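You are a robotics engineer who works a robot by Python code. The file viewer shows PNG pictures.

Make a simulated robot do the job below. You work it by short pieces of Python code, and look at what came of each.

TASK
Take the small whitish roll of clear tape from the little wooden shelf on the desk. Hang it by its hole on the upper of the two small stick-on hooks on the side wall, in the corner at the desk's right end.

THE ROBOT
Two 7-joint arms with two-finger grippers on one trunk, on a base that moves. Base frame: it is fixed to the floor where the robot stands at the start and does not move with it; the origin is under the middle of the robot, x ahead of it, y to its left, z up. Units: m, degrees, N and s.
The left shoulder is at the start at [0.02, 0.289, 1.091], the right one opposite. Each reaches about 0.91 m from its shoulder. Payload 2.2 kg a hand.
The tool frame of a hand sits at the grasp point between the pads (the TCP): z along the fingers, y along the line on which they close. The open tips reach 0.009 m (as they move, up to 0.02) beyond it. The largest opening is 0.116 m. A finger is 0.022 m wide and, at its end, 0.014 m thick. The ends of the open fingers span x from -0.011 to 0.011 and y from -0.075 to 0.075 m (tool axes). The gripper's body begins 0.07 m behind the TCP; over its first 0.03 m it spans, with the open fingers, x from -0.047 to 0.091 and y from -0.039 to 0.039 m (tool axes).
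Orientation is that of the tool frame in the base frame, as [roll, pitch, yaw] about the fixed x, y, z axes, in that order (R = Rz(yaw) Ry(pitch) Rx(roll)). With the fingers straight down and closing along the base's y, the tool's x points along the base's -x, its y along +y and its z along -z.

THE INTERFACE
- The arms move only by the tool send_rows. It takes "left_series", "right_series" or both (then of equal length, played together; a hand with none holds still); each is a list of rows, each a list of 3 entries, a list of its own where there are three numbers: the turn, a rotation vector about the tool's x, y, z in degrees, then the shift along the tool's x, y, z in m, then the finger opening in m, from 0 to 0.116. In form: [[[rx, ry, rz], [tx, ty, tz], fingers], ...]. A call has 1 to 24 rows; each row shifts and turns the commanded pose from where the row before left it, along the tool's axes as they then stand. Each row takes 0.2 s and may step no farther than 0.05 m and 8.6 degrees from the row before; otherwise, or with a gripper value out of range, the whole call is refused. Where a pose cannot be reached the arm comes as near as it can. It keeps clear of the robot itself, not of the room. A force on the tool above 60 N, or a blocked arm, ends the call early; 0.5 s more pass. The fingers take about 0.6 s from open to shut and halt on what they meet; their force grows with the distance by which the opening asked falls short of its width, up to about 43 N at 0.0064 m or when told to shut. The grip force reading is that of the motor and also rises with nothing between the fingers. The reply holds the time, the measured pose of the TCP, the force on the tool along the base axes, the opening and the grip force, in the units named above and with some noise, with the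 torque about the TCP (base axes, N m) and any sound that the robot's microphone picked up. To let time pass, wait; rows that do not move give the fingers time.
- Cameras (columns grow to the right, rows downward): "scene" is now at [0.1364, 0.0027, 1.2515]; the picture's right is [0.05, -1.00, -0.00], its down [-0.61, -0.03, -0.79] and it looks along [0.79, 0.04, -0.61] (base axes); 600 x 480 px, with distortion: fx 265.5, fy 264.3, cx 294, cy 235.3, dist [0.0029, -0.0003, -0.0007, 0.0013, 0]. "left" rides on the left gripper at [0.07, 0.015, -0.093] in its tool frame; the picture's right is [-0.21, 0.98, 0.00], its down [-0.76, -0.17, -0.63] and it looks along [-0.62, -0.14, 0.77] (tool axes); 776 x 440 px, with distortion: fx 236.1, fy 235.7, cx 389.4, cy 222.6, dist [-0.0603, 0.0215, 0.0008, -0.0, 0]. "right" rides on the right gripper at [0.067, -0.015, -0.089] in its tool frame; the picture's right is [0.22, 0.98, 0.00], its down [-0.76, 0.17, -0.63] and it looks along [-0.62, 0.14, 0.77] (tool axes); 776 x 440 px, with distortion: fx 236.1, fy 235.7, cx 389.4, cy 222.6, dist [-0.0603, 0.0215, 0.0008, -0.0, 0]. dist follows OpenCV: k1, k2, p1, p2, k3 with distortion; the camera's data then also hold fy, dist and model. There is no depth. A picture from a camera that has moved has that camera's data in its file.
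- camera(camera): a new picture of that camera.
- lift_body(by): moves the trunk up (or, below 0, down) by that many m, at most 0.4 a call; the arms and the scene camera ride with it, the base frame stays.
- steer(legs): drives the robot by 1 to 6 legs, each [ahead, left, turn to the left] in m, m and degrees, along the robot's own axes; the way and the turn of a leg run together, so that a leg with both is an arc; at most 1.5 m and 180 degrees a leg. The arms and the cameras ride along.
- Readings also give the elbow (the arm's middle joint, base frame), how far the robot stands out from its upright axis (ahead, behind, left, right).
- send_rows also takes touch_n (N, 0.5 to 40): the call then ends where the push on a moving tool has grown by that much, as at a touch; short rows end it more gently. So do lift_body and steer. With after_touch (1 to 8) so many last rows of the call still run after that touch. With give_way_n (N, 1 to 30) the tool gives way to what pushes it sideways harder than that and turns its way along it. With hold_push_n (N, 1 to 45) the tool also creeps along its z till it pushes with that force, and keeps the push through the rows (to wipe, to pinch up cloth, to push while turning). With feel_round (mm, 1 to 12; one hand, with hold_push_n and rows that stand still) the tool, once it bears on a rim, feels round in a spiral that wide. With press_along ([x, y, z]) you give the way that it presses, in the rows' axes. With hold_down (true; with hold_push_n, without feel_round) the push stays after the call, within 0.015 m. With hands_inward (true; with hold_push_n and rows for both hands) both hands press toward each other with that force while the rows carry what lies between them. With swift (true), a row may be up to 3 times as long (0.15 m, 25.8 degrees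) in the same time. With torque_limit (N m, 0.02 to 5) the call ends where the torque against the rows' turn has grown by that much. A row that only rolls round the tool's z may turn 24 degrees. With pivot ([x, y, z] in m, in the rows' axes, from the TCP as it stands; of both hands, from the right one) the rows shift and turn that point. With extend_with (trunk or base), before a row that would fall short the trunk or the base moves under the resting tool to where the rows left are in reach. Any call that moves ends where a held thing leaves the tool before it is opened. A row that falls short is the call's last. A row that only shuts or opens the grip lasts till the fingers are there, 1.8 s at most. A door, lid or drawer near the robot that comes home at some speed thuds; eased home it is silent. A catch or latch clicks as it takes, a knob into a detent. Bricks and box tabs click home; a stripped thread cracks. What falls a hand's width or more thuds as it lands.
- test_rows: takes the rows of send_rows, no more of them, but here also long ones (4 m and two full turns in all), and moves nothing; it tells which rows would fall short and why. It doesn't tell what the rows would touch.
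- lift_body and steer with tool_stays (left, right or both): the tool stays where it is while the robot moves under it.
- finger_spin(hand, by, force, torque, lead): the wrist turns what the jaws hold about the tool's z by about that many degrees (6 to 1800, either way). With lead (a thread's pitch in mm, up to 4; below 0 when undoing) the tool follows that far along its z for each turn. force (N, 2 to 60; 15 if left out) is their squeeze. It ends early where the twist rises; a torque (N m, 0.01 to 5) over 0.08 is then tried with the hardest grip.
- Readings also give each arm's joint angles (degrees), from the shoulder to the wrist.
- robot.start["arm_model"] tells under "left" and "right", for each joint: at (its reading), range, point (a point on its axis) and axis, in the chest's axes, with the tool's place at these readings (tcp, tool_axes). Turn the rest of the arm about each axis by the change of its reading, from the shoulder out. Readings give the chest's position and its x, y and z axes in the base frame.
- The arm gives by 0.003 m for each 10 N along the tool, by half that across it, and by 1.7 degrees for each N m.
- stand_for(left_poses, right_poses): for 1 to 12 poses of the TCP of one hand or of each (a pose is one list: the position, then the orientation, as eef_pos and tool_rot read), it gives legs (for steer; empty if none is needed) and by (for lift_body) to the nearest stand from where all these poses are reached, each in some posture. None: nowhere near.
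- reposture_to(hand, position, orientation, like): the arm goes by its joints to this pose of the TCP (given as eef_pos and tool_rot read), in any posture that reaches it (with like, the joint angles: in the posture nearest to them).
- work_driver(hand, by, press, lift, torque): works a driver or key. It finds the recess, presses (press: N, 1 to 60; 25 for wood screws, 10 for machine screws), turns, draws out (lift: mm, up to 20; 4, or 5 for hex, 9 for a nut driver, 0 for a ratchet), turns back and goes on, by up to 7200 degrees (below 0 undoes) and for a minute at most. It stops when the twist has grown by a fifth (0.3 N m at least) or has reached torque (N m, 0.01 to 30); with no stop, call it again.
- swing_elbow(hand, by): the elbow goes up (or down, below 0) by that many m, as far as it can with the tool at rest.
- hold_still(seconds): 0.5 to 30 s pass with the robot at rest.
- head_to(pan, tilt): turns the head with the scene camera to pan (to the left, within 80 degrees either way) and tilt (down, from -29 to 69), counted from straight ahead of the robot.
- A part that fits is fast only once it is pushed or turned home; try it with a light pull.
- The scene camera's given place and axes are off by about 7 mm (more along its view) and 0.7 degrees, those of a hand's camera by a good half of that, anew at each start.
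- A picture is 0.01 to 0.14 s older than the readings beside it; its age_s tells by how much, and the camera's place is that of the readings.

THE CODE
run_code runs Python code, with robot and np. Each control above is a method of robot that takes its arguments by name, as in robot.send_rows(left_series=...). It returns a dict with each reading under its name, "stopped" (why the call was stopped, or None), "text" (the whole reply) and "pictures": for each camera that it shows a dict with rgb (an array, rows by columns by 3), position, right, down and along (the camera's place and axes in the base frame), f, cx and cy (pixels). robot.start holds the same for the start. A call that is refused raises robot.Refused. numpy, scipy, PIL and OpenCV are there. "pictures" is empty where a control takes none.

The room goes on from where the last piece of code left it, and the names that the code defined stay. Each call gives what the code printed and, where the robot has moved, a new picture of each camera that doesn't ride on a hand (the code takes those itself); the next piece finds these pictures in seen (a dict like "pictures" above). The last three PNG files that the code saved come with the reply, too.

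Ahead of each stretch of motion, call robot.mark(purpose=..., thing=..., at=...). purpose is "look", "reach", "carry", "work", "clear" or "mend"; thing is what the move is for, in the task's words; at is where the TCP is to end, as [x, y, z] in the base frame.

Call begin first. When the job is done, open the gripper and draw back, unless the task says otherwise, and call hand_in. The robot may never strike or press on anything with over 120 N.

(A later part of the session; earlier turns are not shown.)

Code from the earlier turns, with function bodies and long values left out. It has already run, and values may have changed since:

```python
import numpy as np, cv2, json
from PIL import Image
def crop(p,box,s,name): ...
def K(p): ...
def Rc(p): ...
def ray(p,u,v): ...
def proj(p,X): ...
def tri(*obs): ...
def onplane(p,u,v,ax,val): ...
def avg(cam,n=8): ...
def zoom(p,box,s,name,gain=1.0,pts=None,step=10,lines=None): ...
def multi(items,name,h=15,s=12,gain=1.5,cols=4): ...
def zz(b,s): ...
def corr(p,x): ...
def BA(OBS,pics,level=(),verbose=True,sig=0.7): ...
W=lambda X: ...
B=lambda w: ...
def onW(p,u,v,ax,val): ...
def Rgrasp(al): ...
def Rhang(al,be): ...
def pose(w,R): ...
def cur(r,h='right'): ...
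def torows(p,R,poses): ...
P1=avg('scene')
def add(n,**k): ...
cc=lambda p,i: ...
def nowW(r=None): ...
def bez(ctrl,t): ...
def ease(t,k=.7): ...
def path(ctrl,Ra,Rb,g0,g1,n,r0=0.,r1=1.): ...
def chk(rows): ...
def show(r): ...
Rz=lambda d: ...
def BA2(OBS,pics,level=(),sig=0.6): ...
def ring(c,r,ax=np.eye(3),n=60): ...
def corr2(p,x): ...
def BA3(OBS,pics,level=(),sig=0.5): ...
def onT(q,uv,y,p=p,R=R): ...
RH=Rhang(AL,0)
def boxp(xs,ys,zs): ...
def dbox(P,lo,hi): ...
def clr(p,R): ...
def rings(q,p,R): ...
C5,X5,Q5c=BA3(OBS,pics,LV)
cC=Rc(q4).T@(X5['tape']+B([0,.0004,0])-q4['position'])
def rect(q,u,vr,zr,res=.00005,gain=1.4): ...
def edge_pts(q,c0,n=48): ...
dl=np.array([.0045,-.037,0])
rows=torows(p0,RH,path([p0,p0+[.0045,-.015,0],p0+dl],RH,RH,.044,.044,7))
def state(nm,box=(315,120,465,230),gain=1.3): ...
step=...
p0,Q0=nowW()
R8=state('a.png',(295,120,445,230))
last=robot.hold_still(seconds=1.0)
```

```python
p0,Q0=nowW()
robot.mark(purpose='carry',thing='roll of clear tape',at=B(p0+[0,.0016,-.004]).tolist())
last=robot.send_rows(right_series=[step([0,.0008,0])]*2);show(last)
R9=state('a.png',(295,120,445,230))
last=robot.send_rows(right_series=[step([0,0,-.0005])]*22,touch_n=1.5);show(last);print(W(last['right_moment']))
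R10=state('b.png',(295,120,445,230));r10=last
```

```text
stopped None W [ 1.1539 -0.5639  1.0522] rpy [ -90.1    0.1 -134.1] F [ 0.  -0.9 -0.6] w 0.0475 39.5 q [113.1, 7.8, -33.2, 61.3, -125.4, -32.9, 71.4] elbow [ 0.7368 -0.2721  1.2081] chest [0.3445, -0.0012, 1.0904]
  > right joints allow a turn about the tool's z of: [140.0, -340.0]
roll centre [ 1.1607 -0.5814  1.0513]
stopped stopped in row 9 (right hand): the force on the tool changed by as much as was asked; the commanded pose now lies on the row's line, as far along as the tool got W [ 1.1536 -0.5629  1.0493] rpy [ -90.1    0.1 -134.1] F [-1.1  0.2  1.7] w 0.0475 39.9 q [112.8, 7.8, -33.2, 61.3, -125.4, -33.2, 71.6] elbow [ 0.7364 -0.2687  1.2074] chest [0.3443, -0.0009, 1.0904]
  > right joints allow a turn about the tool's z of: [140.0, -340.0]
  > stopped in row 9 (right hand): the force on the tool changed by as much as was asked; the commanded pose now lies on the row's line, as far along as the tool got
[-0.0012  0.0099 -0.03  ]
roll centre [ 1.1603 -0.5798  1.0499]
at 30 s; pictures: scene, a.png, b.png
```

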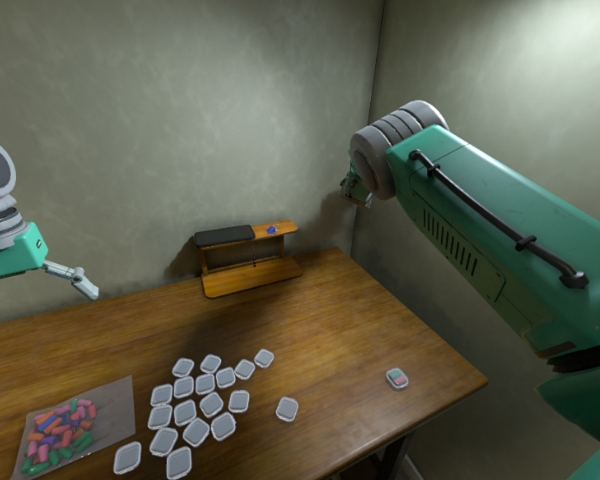

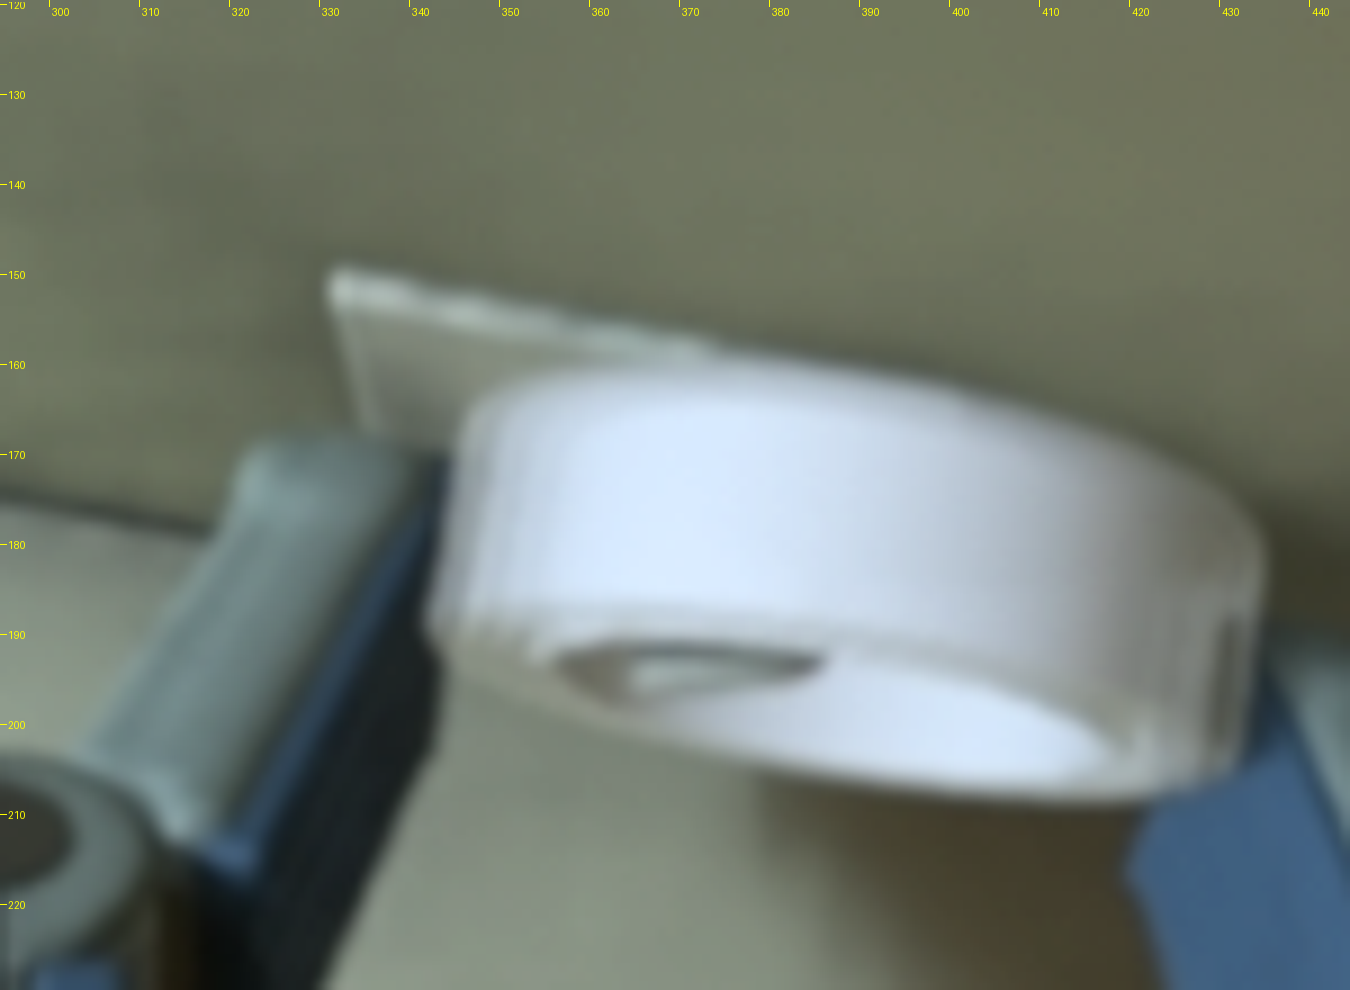

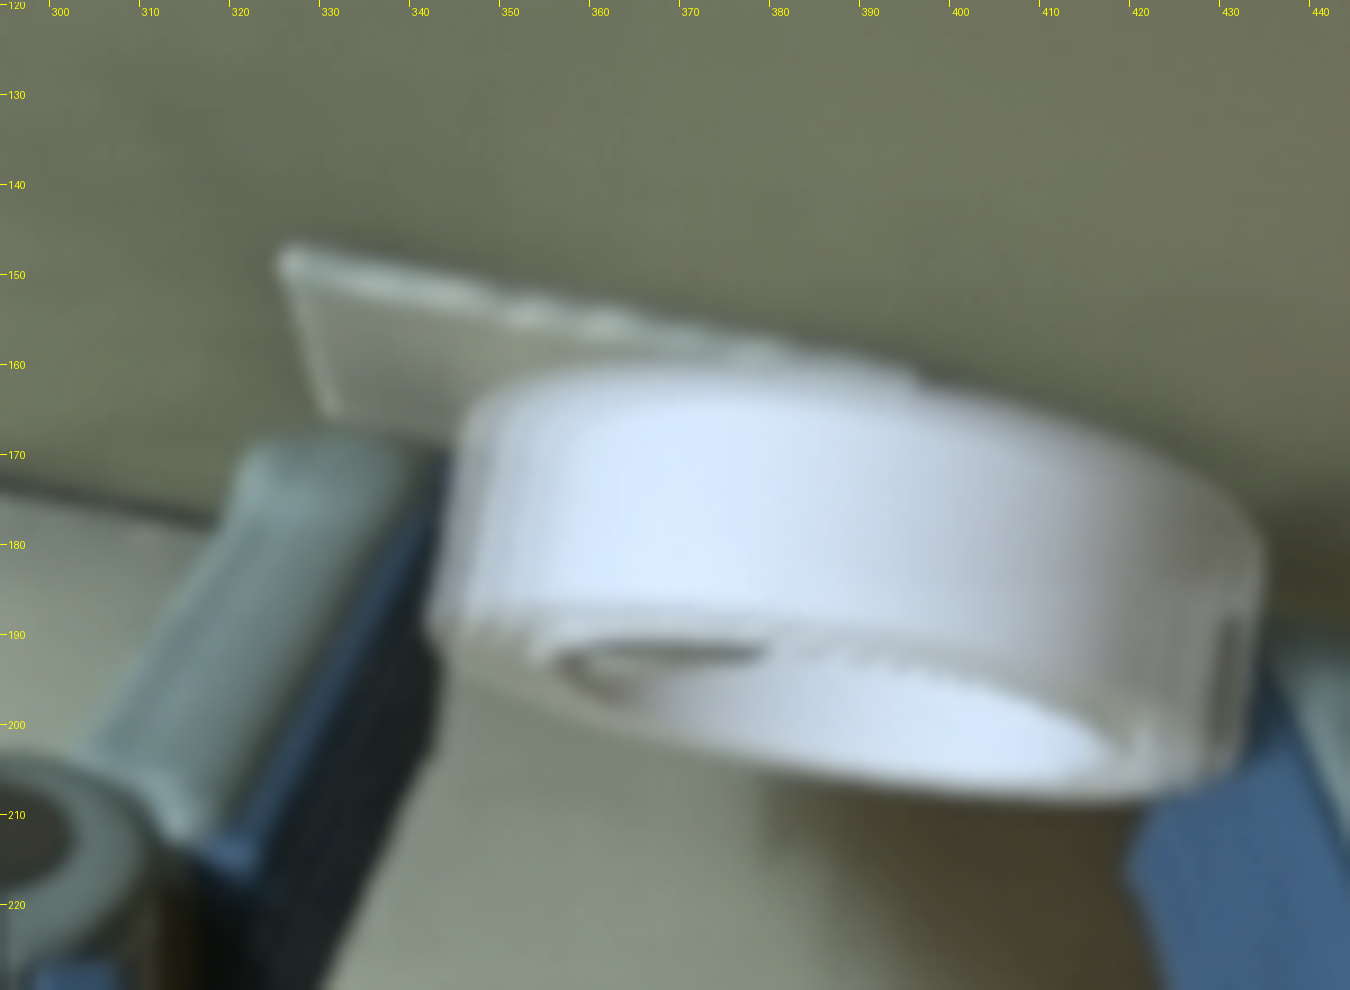

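```python
p0,Q0=nowW()
robot.mark(purpose='work',thing='roll of clear tape',at=B(p0+[0,-.001,0]).tolist())
last=robot.send_rows(right_series=[step([0,-.0003,.0001])]+[step([0,-.0003,0])]*4+[step([0,0,0])]*3,touch_n=2.0);show(last);print(W(last['right_moment']))
R11=state('b.png',(295,120,445,230));r11=last
ims=[]
for p_ in (R8,R10,R11):
    zoom(p_,(322,142,392,205),8,'/tmp/t.jpg',1.4);ims.append(np.array(Image.open('/tmp/t.jpg')))
Image.fromarray(np.hstack(ims)).save('c.png')
```

```text
stopped stopped in row 4 (right hand): the force on the tool changed by as much as was asked; the commanded pose now lies on the row's line, as far along as the tool got W [ 1.1534 -0.5629  1.0493] rpy [ -90.1    0.1 -134.1] F [0.3 1.4 0.5] w 0.0475 39.3 q [112.8, 7.8, -33.2, 61.4, -125.5, -33.2, 71.7] elbow [ 0.7364 -0.2687  1.2074] chest [0.3444, -0.0007, 1.0904]
  > right joints allow a turn about the tool's z of: [140.0, -340.0]
  > stopped in row 4 (right hand): the force on the tool changed by as much as was asked; the commanded pose now lies on the row's line, as far along as the tool got
[-0.0508  0.004   0.02  ]
roll centre [ 1.1602 -0.5799  1.05  ]
at 31 s; pictures: scene, b.png, c.png
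```

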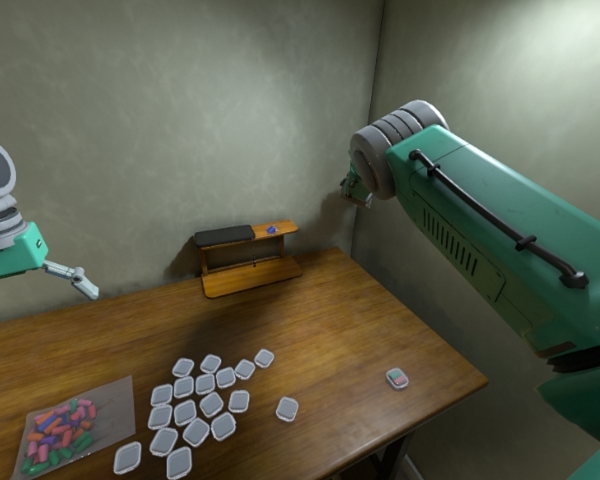

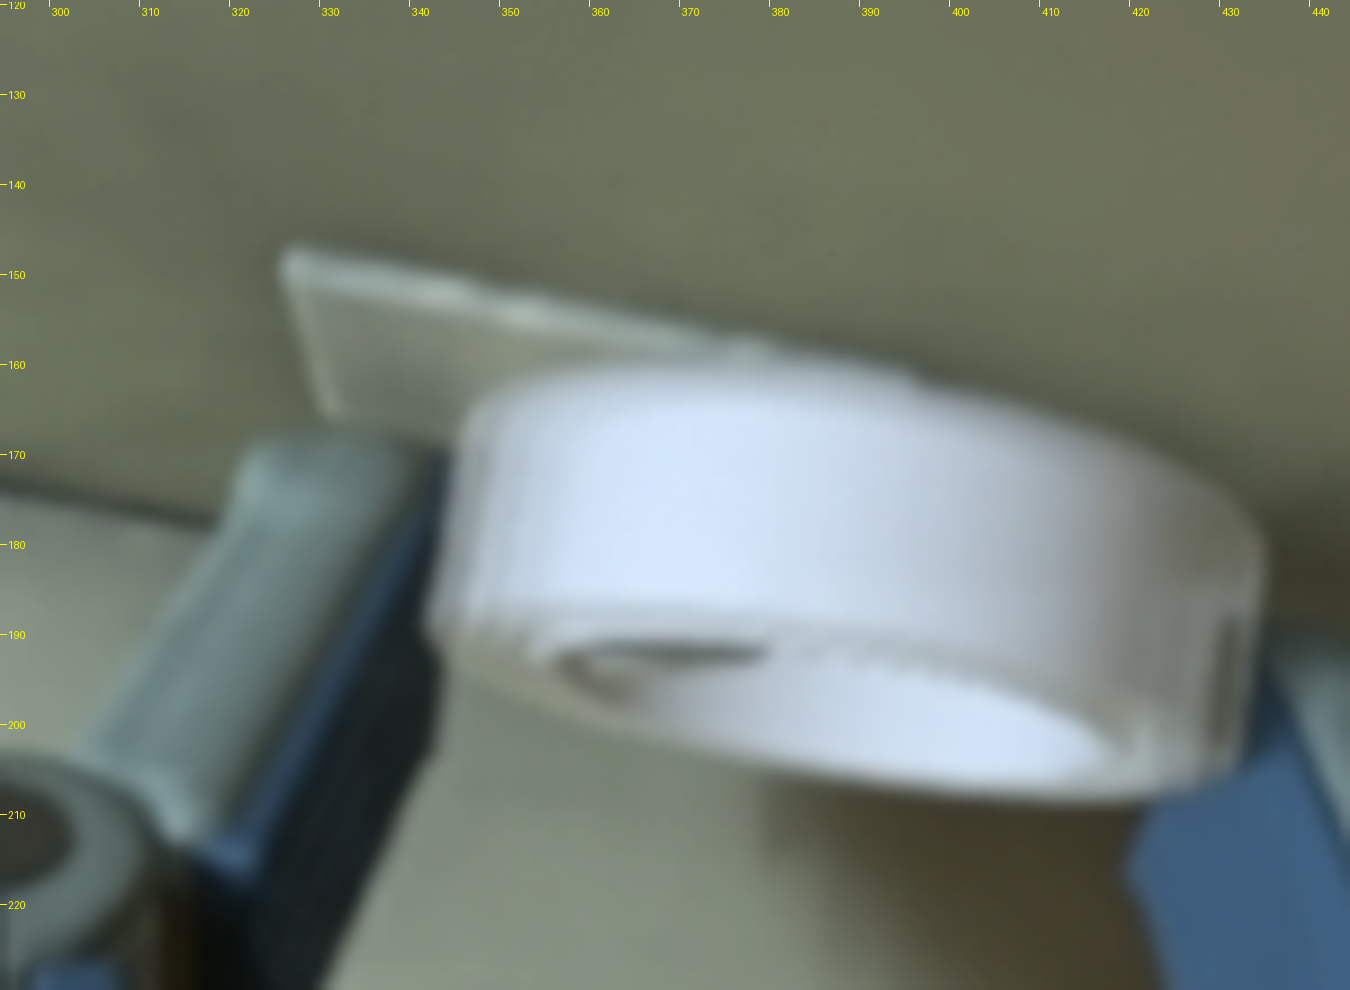

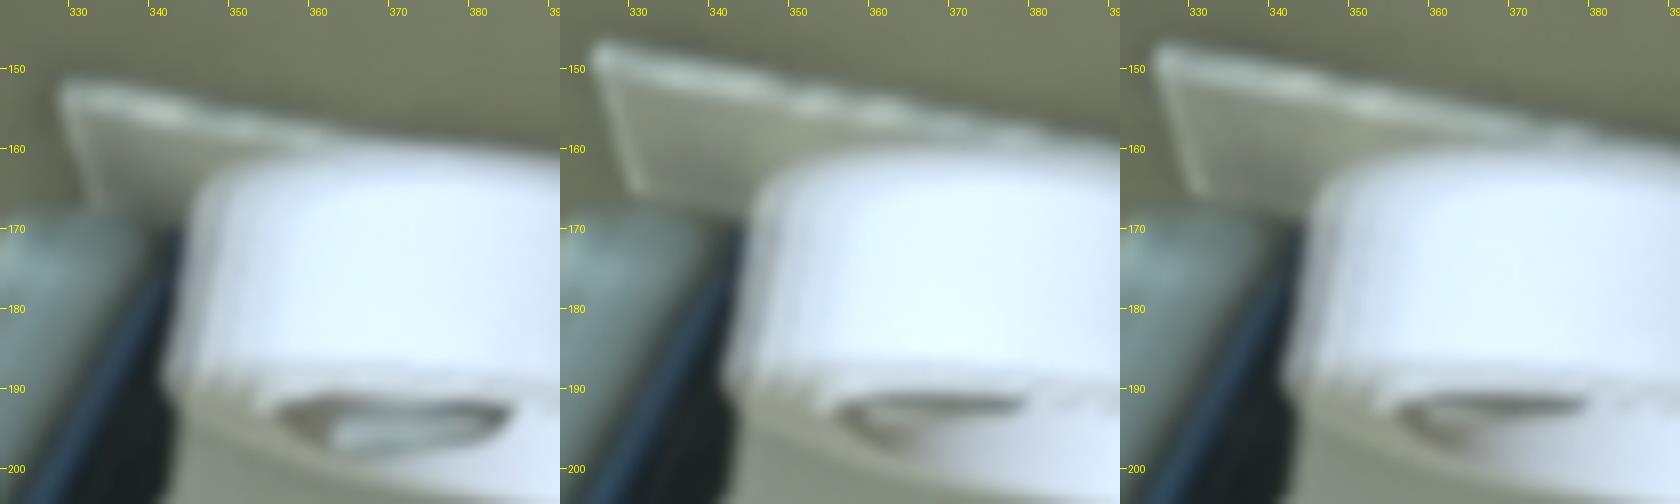

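```python
p0,Q0=nowW()
robot.mark(purpose='clear',thing='roll of clear tape',at=B(p0).tolist())
last=robot.send_rows(right_series=[step([0,0,0],g) for g in (.0475,.051,.0545,.058,.062)]);show(last)
R12=state('a.png',(305,125,465,235));r12=last
```

```text
stopped None W [ 1.1532 -0.5634  1.049 ] rpy [ -90.     0.3 -134.3] F [-0.1  0.6 -0.5] w 0.0607 0.1 q [112.9, 7.8, -33.2, 61.4, -125.6, -33.4, 71.9] elbow [ 0.7364 -0.2687  1.2074] chest [0.3446, -0.0013, 1.0904]
  > left_mean force: [-0.01, -0.16, -0.04]
  > right_mean force: [-0.03, -0.09, 0.29]
  > right joints allow a turn about the tool's z of: [140.0, -340.0]
roll centre [ 1.1598 -0.5808  1.0485]
at 33 s; pictures: scene, a.png
```

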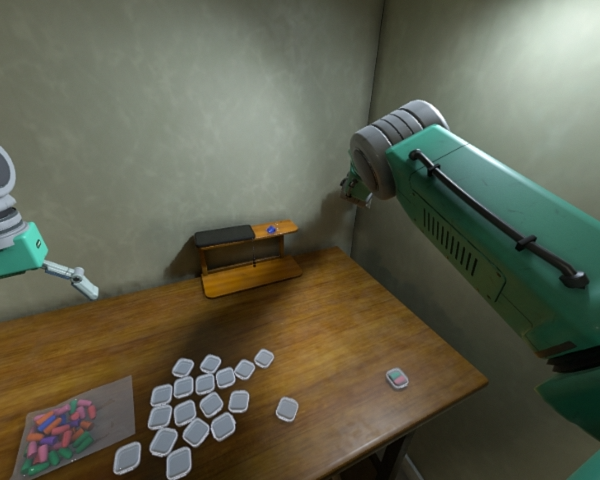

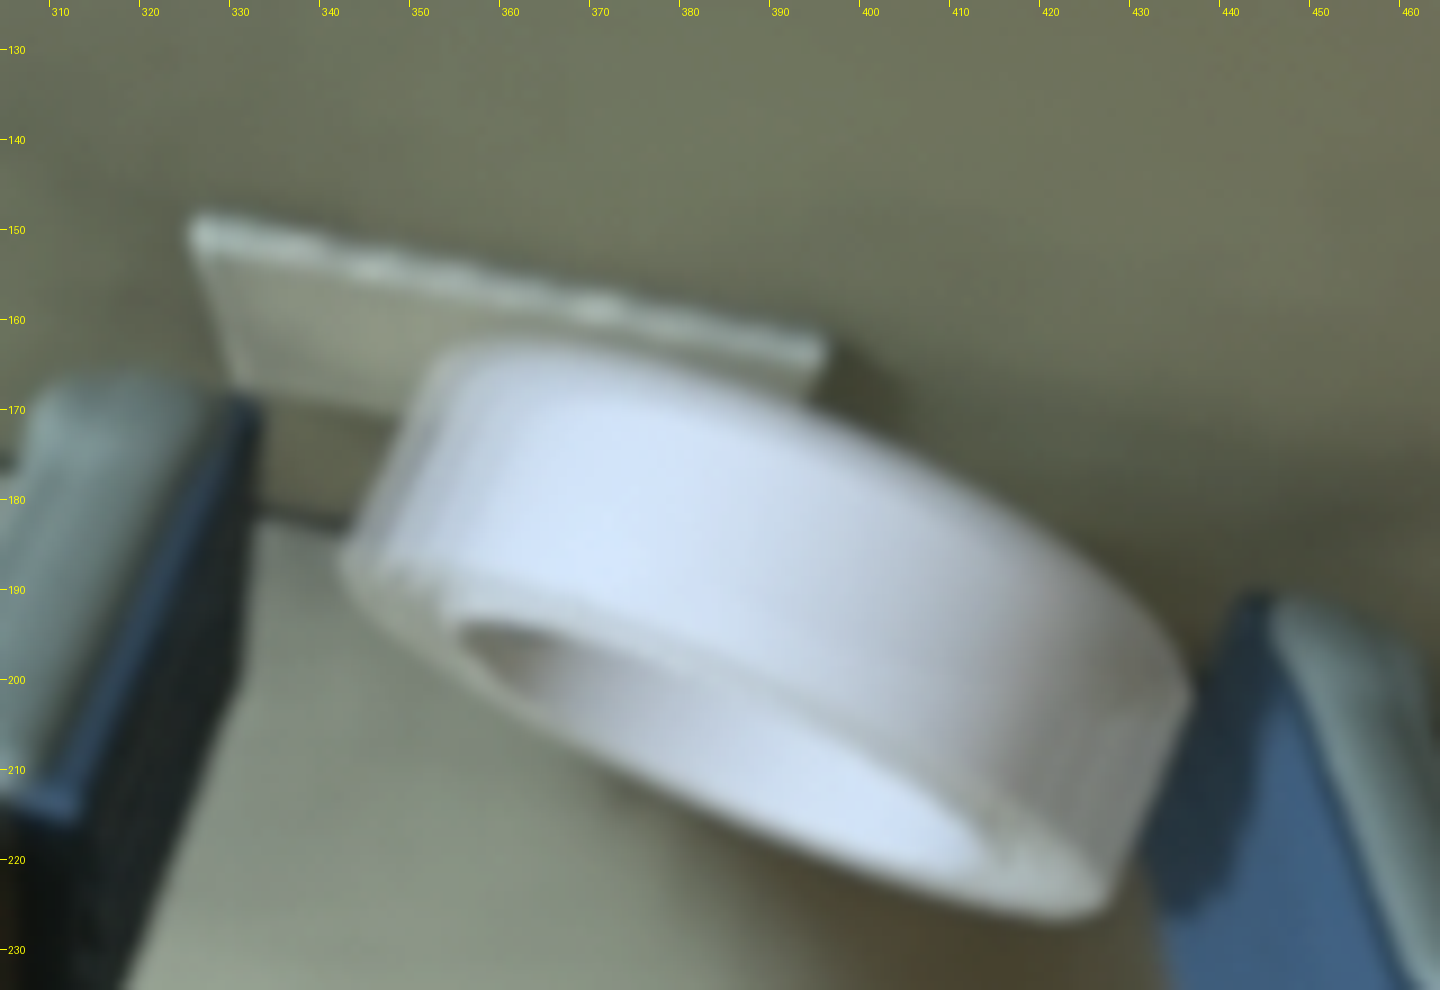

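```python
p0,Q0=nowW();e=p0+[-.085,.115,0]
ps=path([p0,p0-.05*RH[:,2],e],RH,RH,.062,.1,10)
ps=[(a_,b_,min(.1,.068+.006*i)) for i,(a_,b_,_) in enumerate(ps)]
rows=torows(p0,RH,ps);chk(rows)
robot.mark(purpose='clear',thing='roll of clear tape',at=B(e).tolist())
last=robot.send_rows(right_series=rows);show(last)
R13=avg('right',10)
last=robot.hold_still(seconds=4);show(last)
R14=avg('right',10)
q=corr2(R14,C5[2]);u,v=proj(q,B([1.16,-.578,1.052]))[0].astype(int)
ims=[]
for p_ in (R13,R14):
    zoom(p_,(u-45,v-40,u+45,v+40),9,'/tmp/t.jpg',1.3);ims.append(np.array(Image.open('/tmp/t.jpg')))
Image.fromarray(np.hstack(ims)).save('a.png');crop(R14,(0,0,776,440),2,'b.png')
P6=avg('scene');ims=[]
for p_ in (P1,P6):
    zoom(p_,(188,212,312,305),6,'/tmp/t.jpg',1.4);ims.append(np.array(Image.open('/tmp/t.jpg')))
Image.fromarray(np.hstack(ims)).save('c.png')
```

```text
10 rows; max turn 0.0 shift 0.020
stopped None W [ 1.0682 -0.4482  1.0497] rpy [ -89.9    0.4 -134.1] F [ 0.8 -0.1  0.7] w 0.0967 0.0 q [124.8, -8.0, -28.3, 92.8, -127.8, -46.3, 82.6] elbow [ 0.6978 -0.173   1.2731] chest [0.3436, -0.0006, 1.0904]
  > right joints allow a turn about the tool's z of: [140.0, -80.0]
stopped None W [ 1.0681 -0.4482  1.0497] rpy [ -89.9    0.4 -134.1] F [-0.2 -0.3  0.4] w 0.0967 0.2 q [124.8, -8.0, -28.3, 92.8, -127.8, -46.3, 82.6] elbow [ 0.6978 -0.173   1.2731] chest [0.3435, -0.0006, 1.0904]
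  > left_mean force: [-0.03, 0.19, -0.03]
  > right_mean force: [0.0, -0.08, -0.04]
at 40 s; pictures: scene, a.png, b.png, c.png
```

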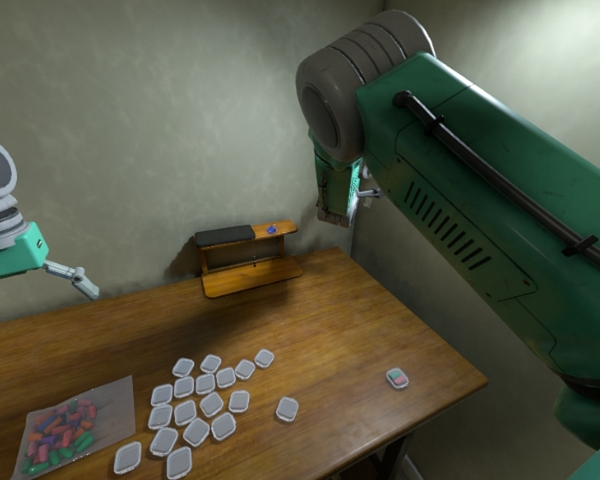

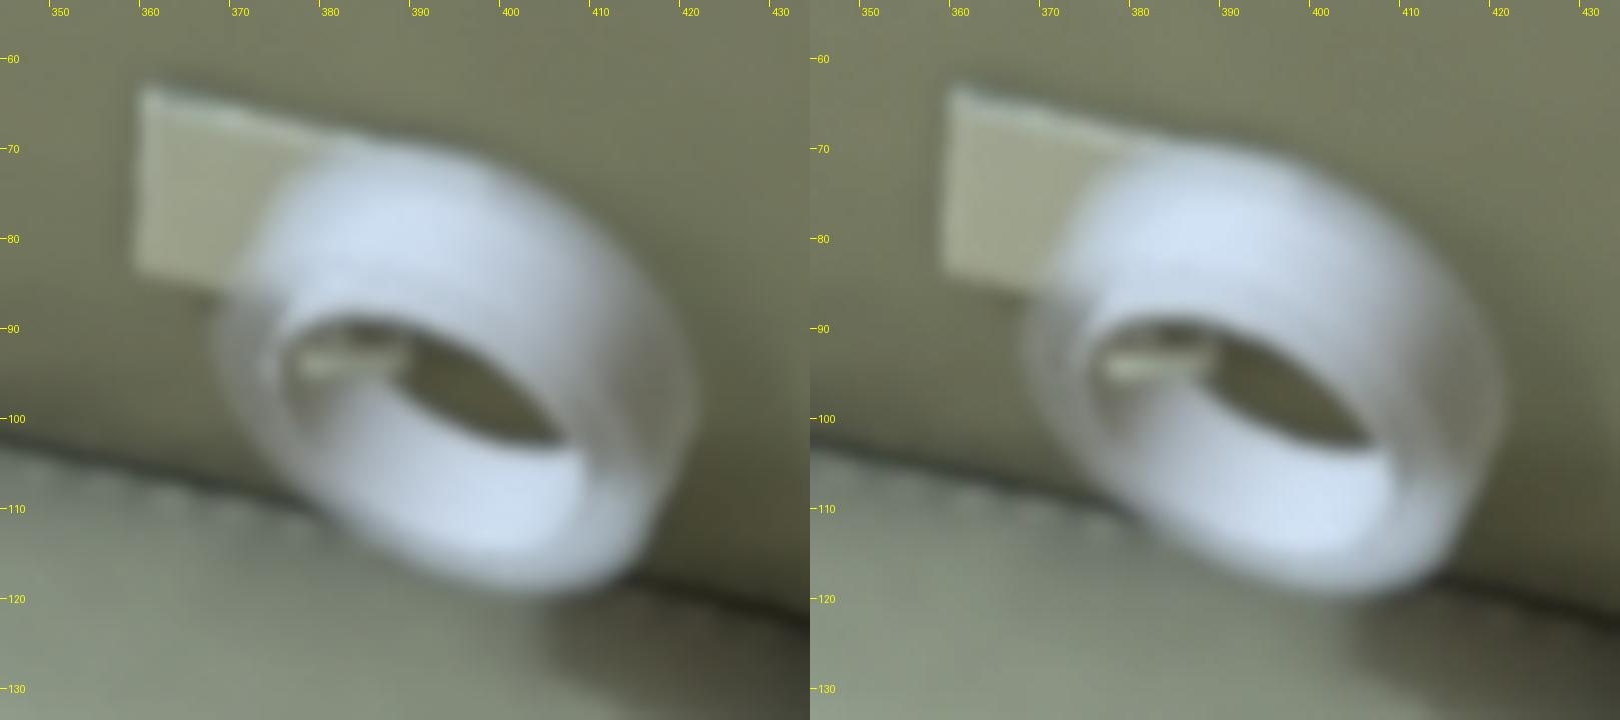

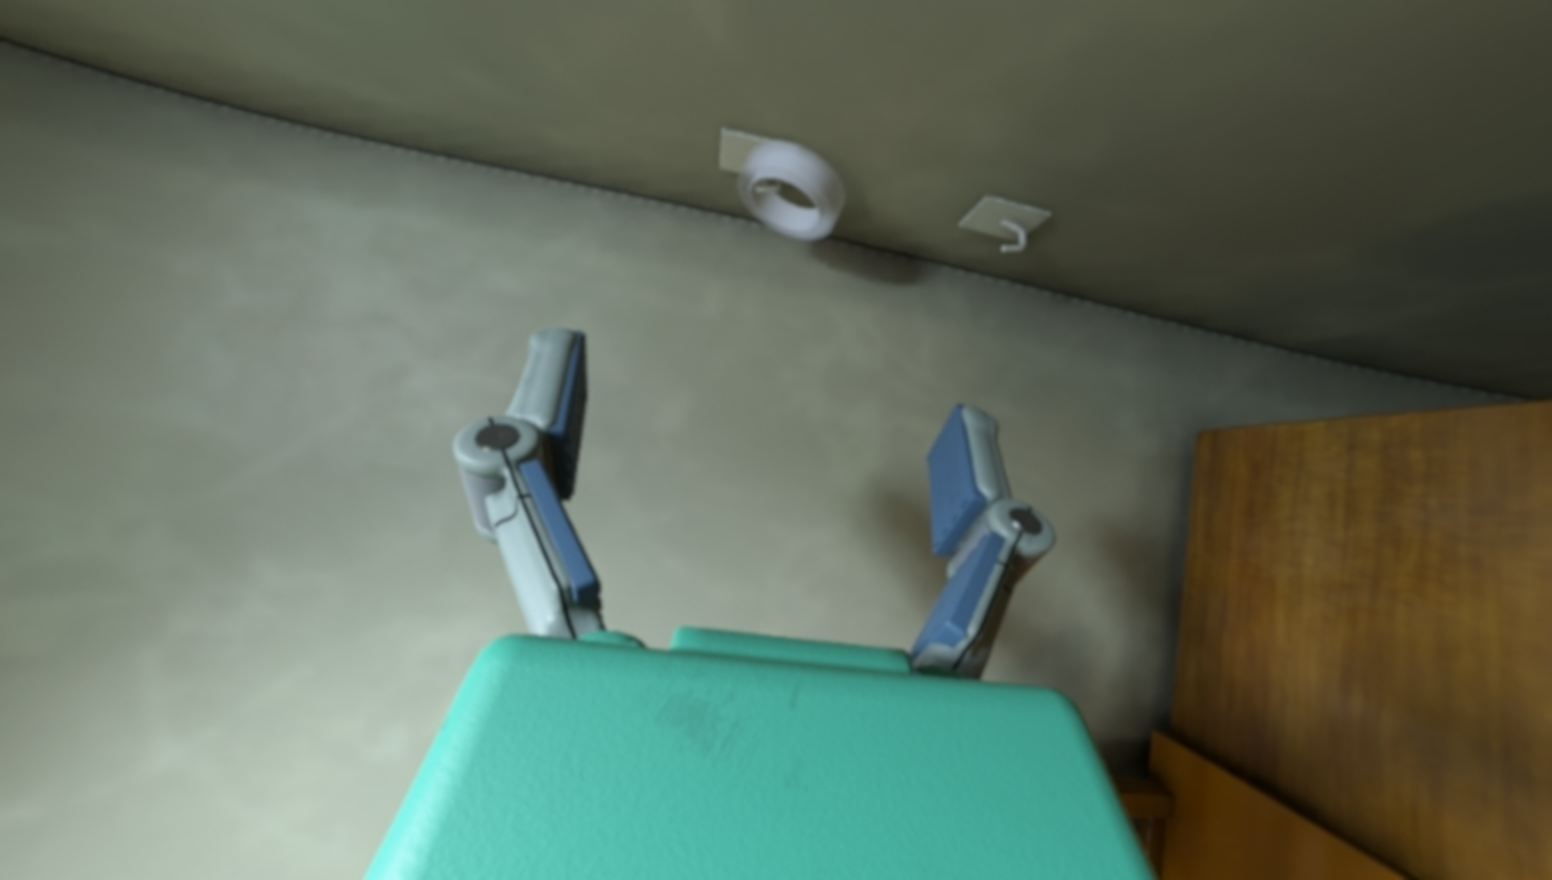

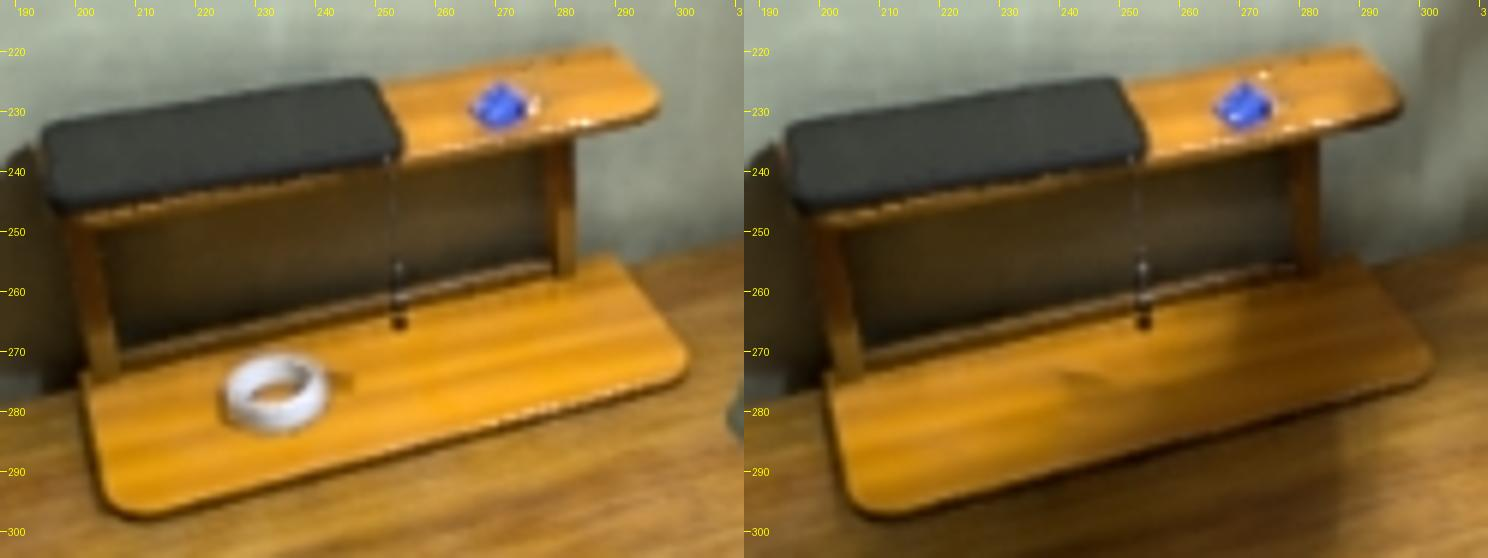

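Request:
hand_in()

```text
Handed in.
```

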